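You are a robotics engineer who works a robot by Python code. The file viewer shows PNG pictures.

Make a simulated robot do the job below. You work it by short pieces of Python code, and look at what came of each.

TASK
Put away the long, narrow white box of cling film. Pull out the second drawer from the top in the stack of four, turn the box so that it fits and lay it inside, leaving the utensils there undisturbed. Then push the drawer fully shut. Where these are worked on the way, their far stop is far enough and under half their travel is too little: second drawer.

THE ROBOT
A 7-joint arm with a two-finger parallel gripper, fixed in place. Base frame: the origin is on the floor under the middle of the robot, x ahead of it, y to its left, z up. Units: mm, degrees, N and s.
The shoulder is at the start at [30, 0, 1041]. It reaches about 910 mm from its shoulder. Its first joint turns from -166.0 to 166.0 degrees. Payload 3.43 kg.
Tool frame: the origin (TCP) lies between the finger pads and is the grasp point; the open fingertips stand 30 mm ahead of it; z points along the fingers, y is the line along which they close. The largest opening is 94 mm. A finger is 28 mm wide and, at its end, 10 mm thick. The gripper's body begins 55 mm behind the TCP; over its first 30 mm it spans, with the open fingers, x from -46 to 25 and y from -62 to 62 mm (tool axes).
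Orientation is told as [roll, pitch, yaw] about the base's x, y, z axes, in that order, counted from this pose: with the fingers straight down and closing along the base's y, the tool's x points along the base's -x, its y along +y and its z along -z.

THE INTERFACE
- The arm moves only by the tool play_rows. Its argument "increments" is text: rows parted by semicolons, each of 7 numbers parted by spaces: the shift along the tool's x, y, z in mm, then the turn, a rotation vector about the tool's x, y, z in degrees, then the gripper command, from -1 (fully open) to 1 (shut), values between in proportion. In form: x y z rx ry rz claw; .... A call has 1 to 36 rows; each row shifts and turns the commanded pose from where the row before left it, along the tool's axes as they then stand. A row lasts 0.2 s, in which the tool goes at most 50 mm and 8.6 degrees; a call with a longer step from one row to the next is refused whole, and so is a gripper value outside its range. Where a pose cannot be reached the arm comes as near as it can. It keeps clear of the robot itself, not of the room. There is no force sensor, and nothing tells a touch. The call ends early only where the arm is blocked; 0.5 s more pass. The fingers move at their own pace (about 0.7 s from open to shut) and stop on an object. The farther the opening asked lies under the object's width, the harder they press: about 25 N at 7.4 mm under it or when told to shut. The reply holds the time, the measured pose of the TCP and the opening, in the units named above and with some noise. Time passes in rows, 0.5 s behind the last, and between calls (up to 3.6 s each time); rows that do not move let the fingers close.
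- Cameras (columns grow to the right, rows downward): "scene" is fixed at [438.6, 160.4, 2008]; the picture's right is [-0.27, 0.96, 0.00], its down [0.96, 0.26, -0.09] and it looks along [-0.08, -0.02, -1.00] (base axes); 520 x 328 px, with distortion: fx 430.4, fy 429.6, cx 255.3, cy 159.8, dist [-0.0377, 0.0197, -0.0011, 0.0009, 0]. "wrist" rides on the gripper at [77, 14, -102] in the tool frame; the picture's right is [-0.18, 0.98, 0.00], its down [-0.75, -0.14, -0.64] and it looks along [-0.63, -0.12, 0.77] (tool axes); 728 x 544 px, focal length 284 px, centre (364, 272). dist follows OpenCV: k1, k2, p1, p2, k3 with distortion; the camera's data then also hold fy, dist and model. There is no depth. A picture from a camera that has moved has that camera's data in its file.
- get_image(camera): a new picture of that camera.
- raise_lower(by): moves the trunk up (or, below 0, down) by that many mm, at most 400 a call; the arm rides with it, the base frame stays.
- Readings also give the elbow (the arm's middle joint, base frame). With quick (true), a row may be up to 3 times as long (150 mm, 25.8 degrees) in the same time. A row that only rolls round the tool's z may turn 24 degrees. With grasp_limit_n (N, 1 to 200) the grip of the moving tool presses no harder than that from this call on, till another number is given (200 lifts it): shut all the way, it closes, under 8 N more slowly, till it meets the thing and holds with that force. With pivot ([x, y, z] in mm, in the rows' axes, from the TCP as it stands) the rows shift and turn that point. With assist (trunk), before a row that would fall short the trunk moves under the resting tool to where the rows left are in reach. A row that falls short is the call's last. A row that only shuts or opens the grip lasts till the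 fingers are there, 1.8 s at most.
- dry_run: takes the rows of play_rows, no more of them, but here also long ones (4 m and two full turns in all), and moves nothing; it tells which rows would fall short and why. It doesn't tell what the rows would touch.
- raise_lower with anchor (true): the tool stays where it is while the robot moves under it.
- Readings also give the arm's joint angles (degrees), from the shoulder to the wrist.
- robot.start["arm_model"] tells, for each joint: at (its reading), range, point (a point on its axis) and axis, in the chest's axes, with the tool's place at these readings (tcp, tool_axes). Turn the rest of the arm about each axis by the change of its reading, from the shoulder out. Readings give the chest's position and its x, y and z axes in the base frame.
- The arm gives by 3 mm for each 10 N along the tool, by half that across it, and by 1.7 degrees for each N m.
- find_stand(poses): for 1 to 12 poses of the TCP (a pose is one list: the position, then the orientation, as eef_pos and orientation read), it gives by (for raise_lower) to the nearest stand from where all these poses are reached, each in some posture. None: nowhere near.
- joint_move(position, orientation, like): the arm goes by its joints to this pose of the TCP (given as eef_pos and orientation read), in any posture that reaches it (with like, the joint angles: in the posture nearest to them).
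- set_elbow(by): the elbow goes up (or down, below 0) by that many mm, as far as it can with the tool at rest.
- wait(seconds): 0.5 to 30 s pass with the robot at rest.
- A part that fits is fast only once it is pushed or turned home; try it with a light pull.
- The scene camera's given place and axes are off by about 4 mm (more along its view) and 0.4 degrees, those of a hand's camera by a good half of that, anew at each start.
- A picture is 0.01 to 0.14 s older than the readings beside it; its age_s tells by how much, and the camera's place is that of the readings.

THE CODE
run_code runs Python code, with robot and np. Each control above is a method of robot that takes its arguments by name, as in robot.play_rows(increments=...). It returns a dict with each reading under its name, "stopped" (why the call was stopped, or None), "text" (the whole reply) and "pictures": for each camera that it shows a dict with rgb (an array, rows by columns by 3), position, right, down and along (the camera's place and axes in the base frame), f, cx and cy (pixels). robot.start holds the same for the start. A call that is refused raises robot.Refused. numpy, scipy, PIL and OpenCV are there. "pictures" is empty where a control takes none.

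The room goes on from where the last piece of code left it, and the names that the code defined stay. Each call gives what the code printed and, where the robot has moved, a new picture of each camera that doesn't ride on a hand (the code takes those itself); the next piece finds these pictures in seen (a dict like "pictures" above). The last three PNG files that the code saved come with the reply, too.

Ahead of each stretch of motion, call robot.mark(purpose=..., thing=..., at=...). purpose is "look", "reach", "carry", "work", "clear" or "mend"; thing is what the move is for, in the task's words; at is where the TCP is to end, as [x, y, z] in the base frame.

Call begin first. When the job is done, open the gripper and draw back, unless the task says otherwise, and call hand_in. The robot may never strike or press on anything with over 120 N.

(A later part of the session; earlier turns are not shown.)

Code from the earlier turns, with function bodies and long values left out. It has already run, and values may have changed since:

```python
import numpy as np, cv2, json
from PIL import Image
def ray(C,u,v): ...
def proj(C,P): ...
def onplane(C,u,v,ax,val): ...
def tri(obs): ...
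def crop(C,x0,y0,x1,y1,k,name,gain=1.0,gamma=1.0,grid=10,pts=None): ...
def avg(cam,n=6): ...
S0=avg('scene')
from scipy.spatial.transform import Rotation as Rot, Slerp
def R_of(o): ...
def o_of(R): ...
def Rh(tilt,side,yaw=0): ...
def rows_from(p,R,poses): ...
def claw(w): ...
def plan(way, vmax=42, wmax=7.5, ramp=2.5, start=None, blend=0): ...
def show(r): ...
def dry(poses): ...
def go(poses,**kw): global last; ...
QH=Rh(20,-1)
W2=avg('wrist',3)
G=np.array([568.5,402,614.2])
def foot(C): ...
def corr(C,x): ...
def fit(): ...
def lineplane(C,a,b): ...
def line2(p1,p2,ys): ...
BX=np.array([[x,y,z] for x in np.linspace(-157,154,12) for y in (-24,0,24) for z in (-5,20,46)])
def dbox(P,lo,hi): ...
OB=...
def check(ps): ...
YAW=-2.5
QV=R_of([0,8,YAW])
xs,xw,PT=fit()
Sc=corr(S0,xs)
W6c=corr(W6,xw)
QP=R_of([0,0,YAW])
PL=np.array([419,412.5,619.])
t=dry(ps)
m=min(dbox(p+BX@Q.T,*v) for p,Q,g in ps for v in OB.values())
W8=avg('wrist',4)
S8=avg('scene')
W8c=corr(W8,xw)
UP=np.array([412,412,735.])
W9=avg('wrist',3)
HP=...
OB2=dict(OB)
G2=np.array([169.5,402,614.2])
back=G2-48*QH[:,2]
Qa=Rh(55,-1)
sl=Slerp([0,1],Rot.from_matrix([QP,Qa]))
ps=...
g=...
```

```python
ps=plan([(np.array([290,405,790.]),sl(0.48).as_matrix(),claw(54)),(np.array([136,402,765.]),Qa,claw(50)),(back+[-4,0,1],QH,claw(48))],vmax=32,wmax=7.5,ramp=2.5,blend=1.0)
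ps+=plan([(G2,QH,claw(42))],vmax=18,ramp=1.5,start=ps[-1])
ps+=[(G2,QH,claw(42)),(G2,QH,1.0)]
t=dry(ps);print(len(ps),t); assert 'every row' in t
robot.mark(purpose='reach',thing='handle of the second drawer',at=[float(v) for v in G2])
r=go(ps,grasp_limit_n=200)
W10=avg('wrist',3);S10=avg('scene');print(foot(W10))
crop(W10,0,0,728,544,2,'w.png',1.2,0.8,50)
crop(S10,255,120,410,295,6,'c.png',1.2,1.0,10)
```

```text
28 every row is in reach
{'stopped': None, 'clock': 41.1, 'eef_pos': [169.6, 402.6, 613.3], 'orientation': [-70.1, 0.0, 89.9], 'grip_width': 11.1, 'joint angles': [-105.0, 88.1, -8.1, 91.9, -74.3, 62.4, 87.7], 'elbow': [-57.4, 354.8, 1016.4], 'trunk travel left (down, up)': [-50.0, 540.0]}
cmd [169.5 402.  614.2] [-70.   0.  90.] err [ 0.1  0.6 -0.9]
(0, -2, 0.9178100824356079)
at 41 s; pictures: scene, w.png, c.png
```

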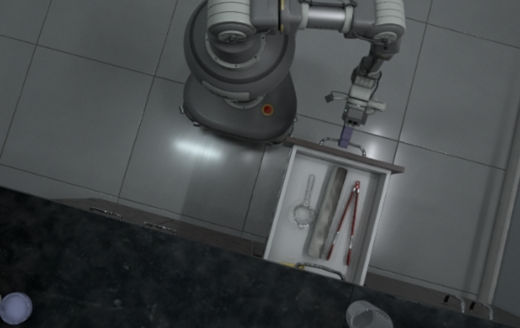

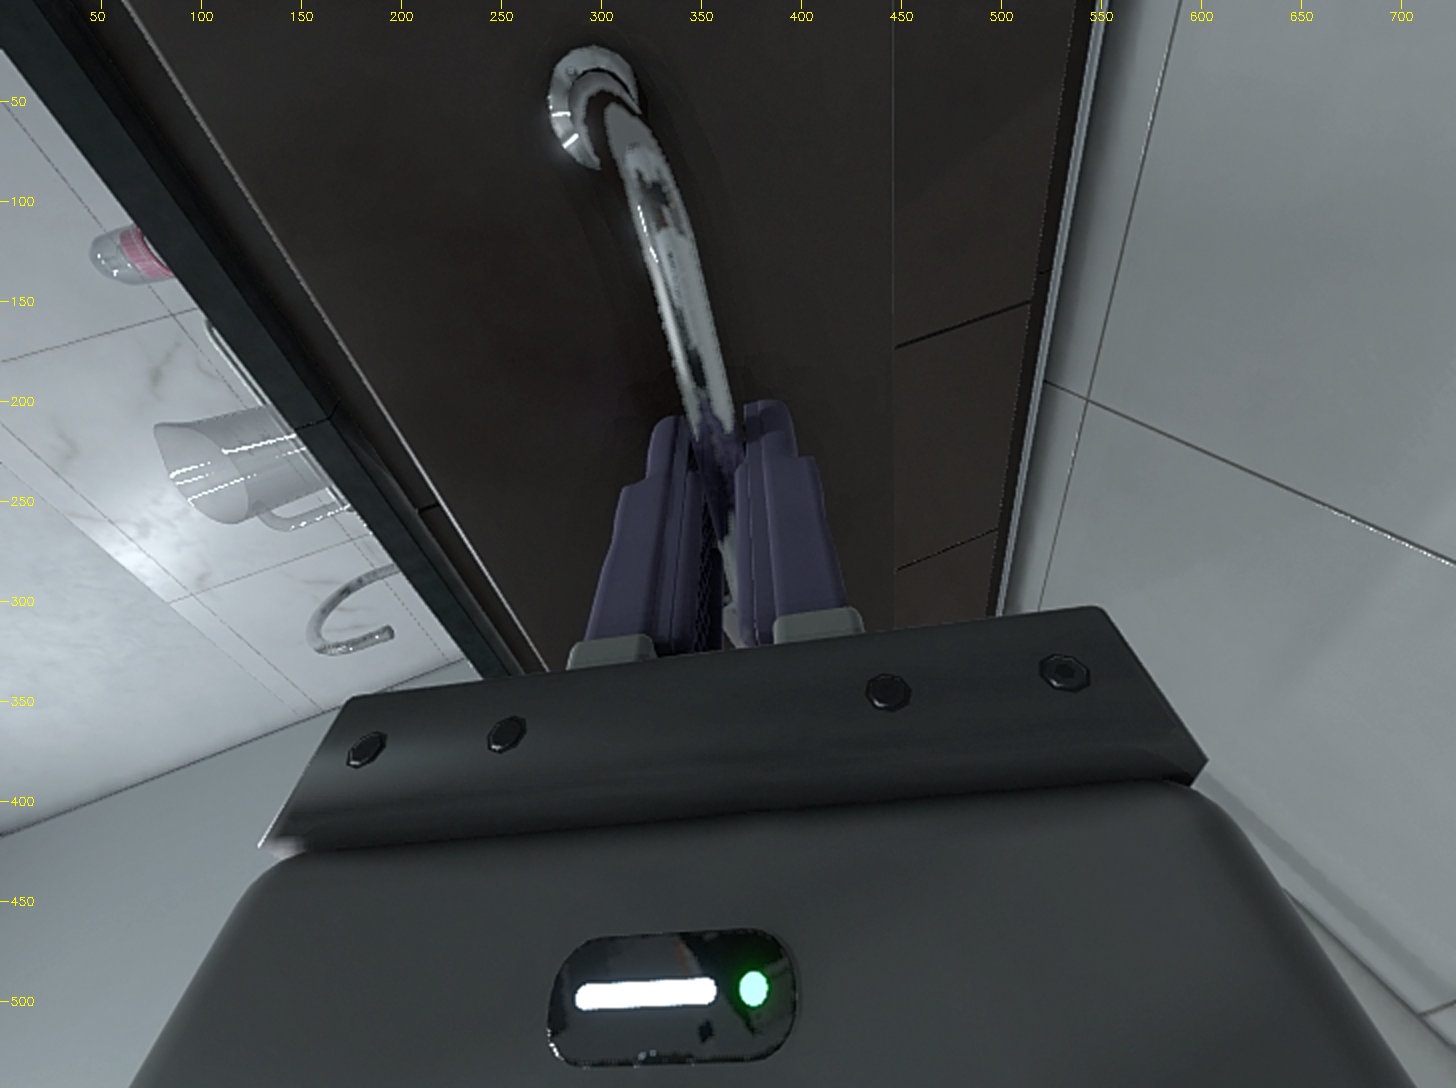

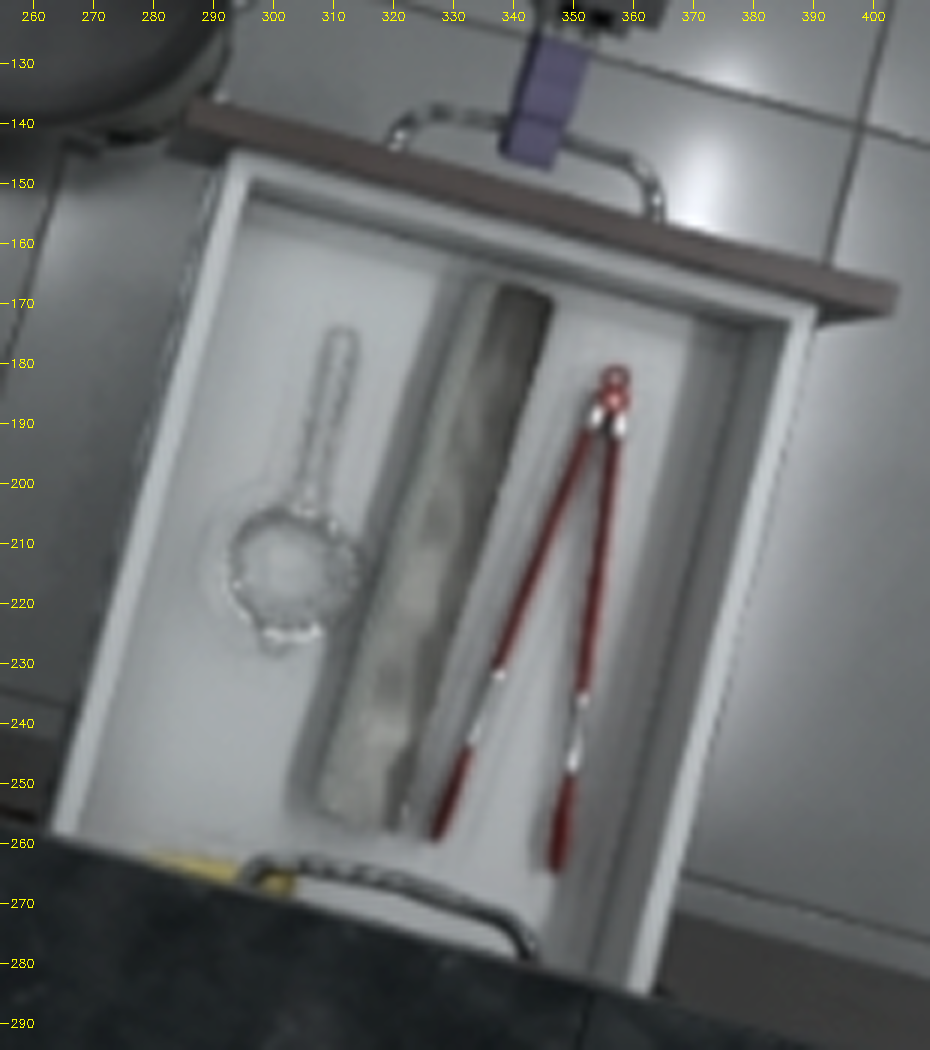

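```python
SH=np.array([572.5,402,614.0])
ps=plan([(SH,QH,1.0)],vmax=22,ramp=6)
t=dry(ps);print(len(ps),t); assert 'every row' in t
robot.mark(purpose='work',thing='second drawer',at=[float(v) for v in SH])
r=go(ps)
W11=avg('wrist',3);S11=avg('scene');print(foot(W11),foot(W2))
crop(W11,0,0,728,544,2,'w.png',1.3,0.7,50)
```

```text
25 every row is in reach
{'stopped': None, 'clock': 46.4, 'eef_pos': [568.2, 403.0, 613.1], 'orientation': [-70.1, -0.1, 89.8], 'grip_width': 11.1, 'joint angles': [-67.0, 99.3, -30.7, 61.7, -94.2, 37.2, 76.4], 'elbow': [185.2, 317.2, 949.4], 'trunk travel left (down, up)': [-50.0, 540.0]}
cmd [572.5 402.  614. ] [-70.   0.  90.] err [-4.3  1.  -0.9]
(0, -1, 0.7343673706054688) (1, 0, 0.7299299240112305)
at 46 s; pictures: scene, w.png
```

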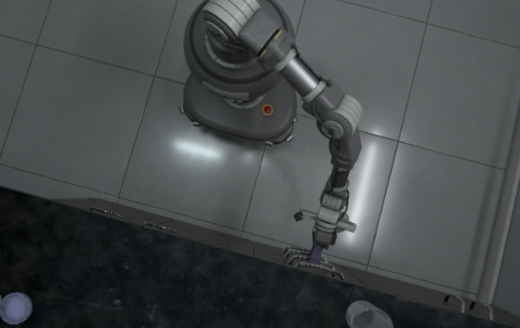

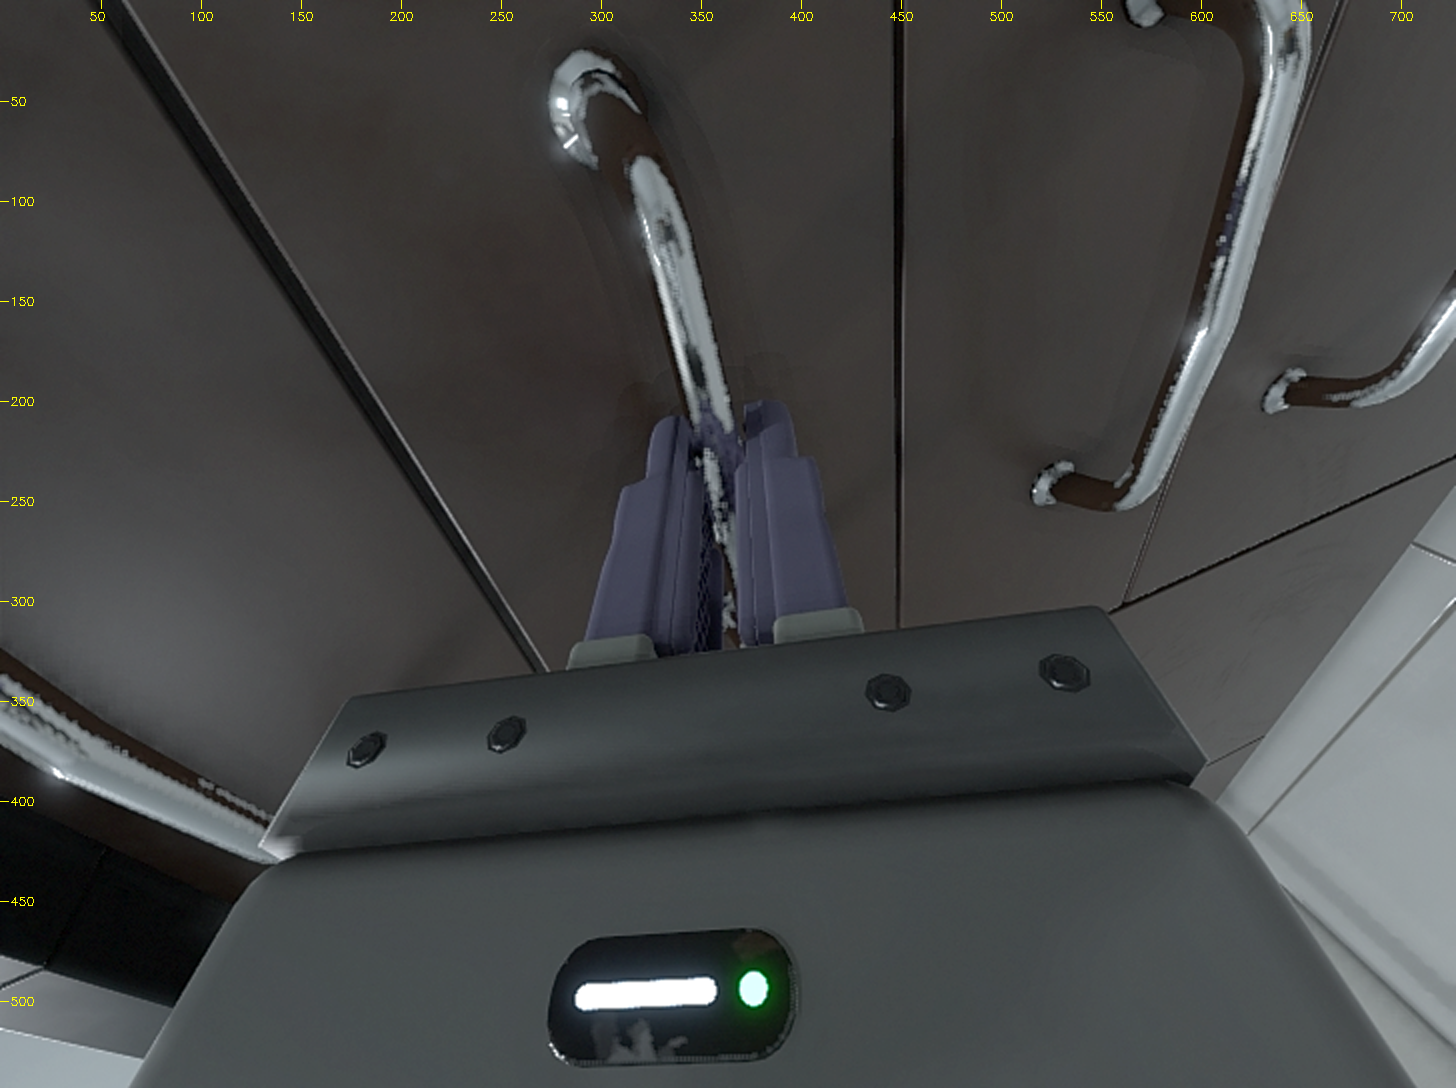

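```python
P1=np.array([569.5,402.5,613.5]); END=P1-150*QH[:,2]
ps=[(P1,QH,claw(44))]+plan([(P1-45*QH[:,2],QH,claw(46)),(END,QH,-1.0)],vmax=32,ramp=2,start=[P1,QH,claw(44)])
robot.mark(purpose='clear',thing='handle of the second drawer',at=[float(v) for v in END])
r=go([(P1,QH,claw(44))]+ps)
W12=avg('wrist',3);S12=avg('scene')
Wc=corr(W12,xw)
crop(W12,0,0,728,544,2,'w.png',1.3,0.7,50,proj(Wc,[PT['h2L'],PT['h2R'],PT['h3L'],PT['h3R'],PT['h1R']]))
a=np.vstack([S0['rgb'][200:328],S12['rgb'][200:328]])
Image.fromarray((255*(a/255.)**0.7).astype(np.uint8)).resize((1560,768),Image.LANCZOS).save('c.png')
```

```text
{'stopped': None, 'clock': 48.6, 'eef_pos': [425.1, 403.3, 665.9], 'orientation': [-70.0, -0.2, 89.7], 'grip_width': 94.1, 'joint angles': [-85.3, 86.1, -27.0, 90.9, -95.3, 42.9, 89.5], 'elbow': [76.4, 360.3, 1032.0], 'trunk travel left (down, up)': [-50.0, 540.0]}
cmd [428.5 402.5 664.8] [-70.   0.  90.] err [-3.4  0.8  1.1]
at 49 s; pictures: scene, w.png, c.png
```

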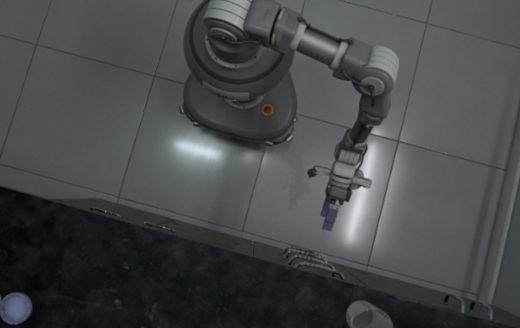

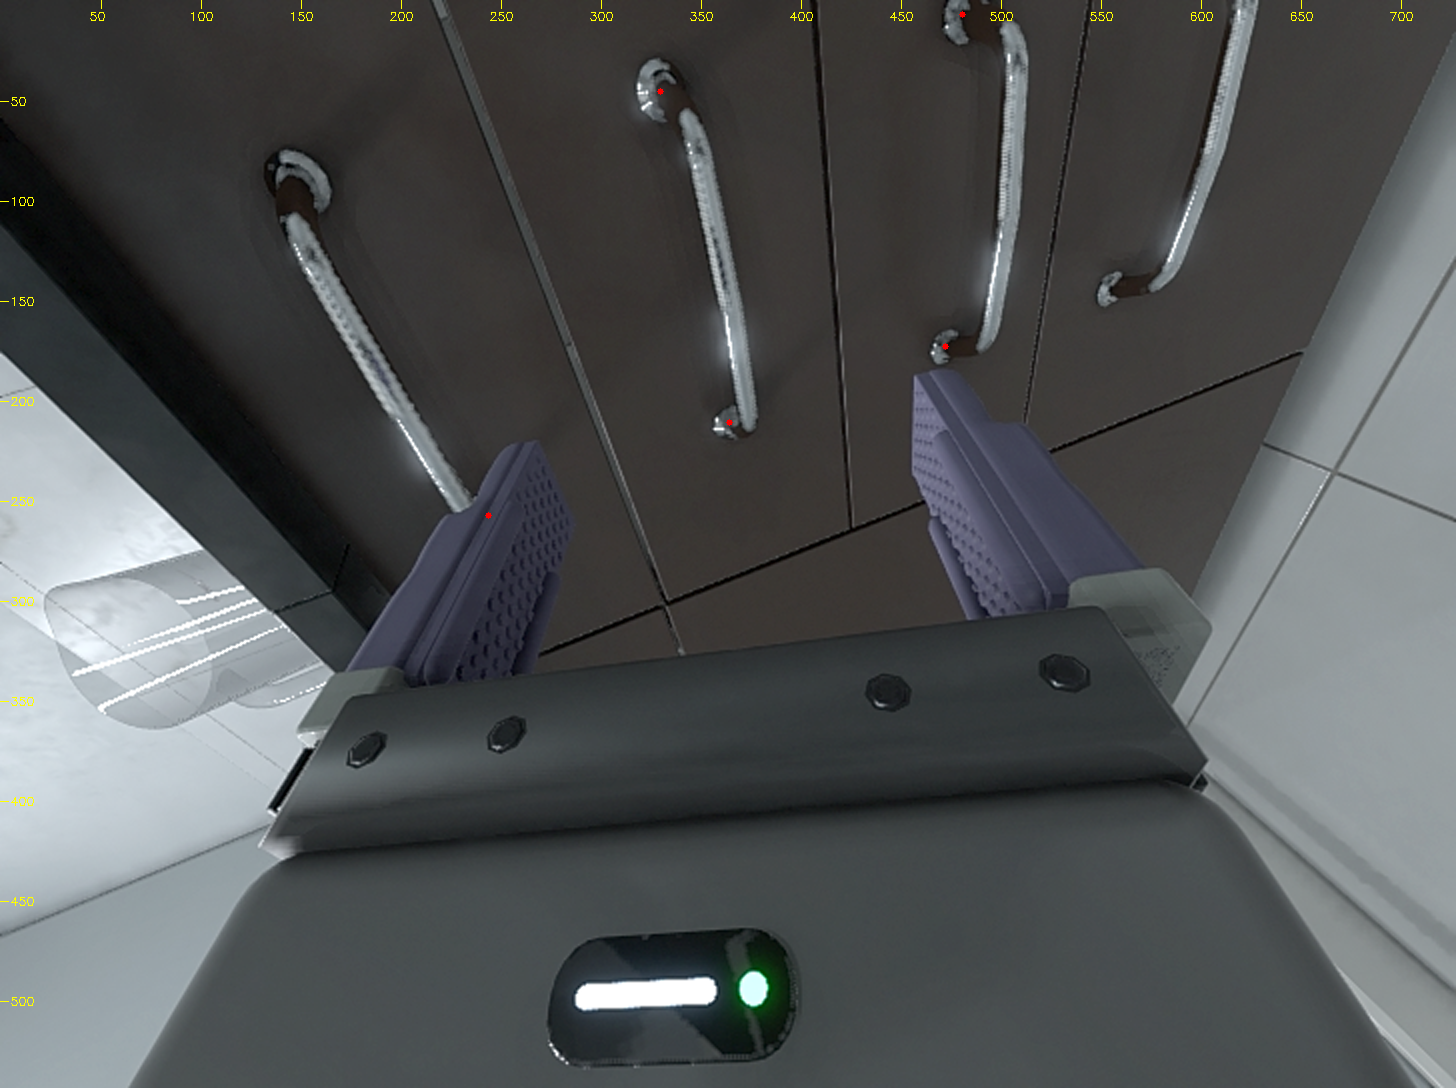

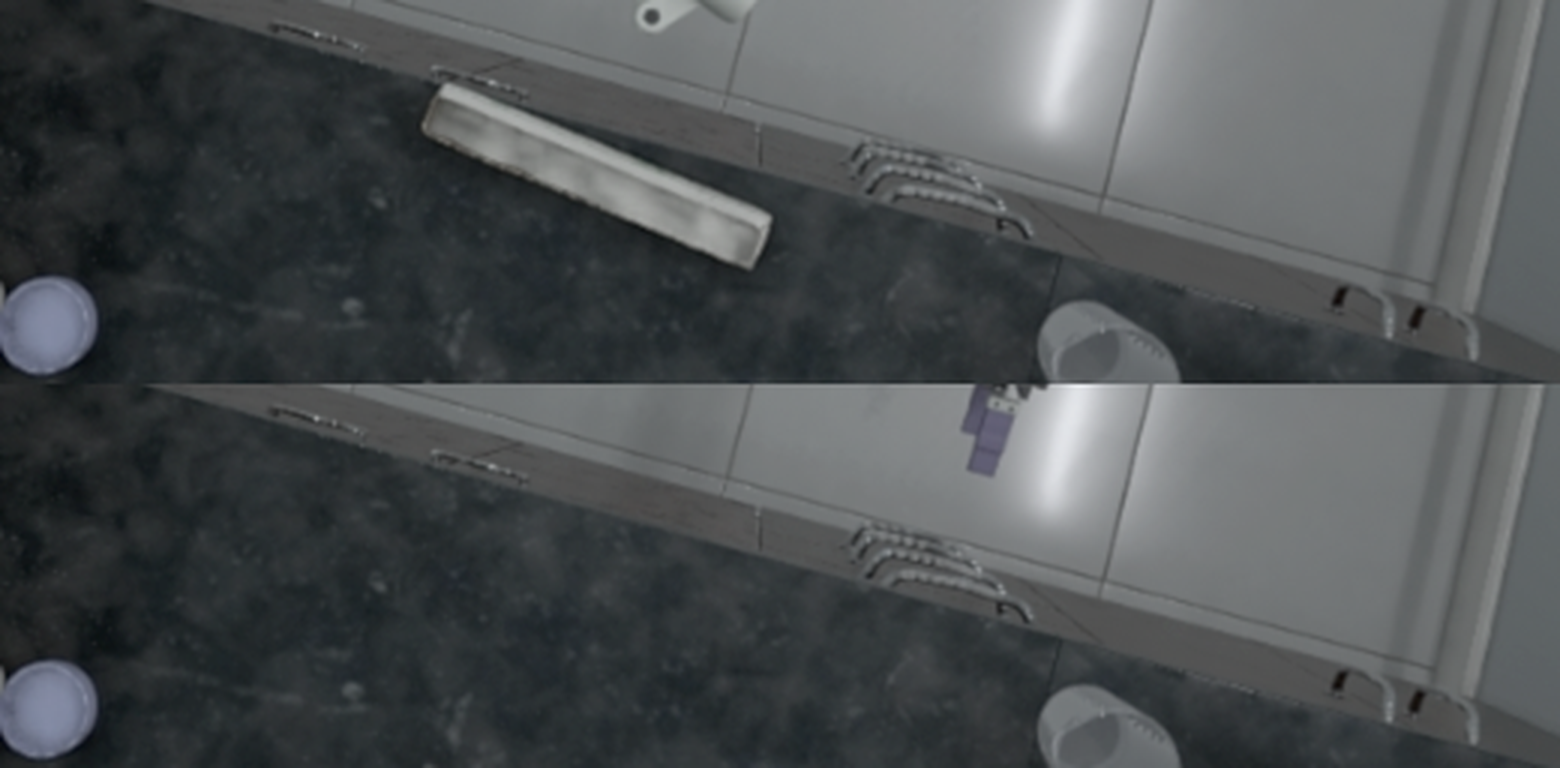

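Request:
hand_in()

```text
Handed in.
```

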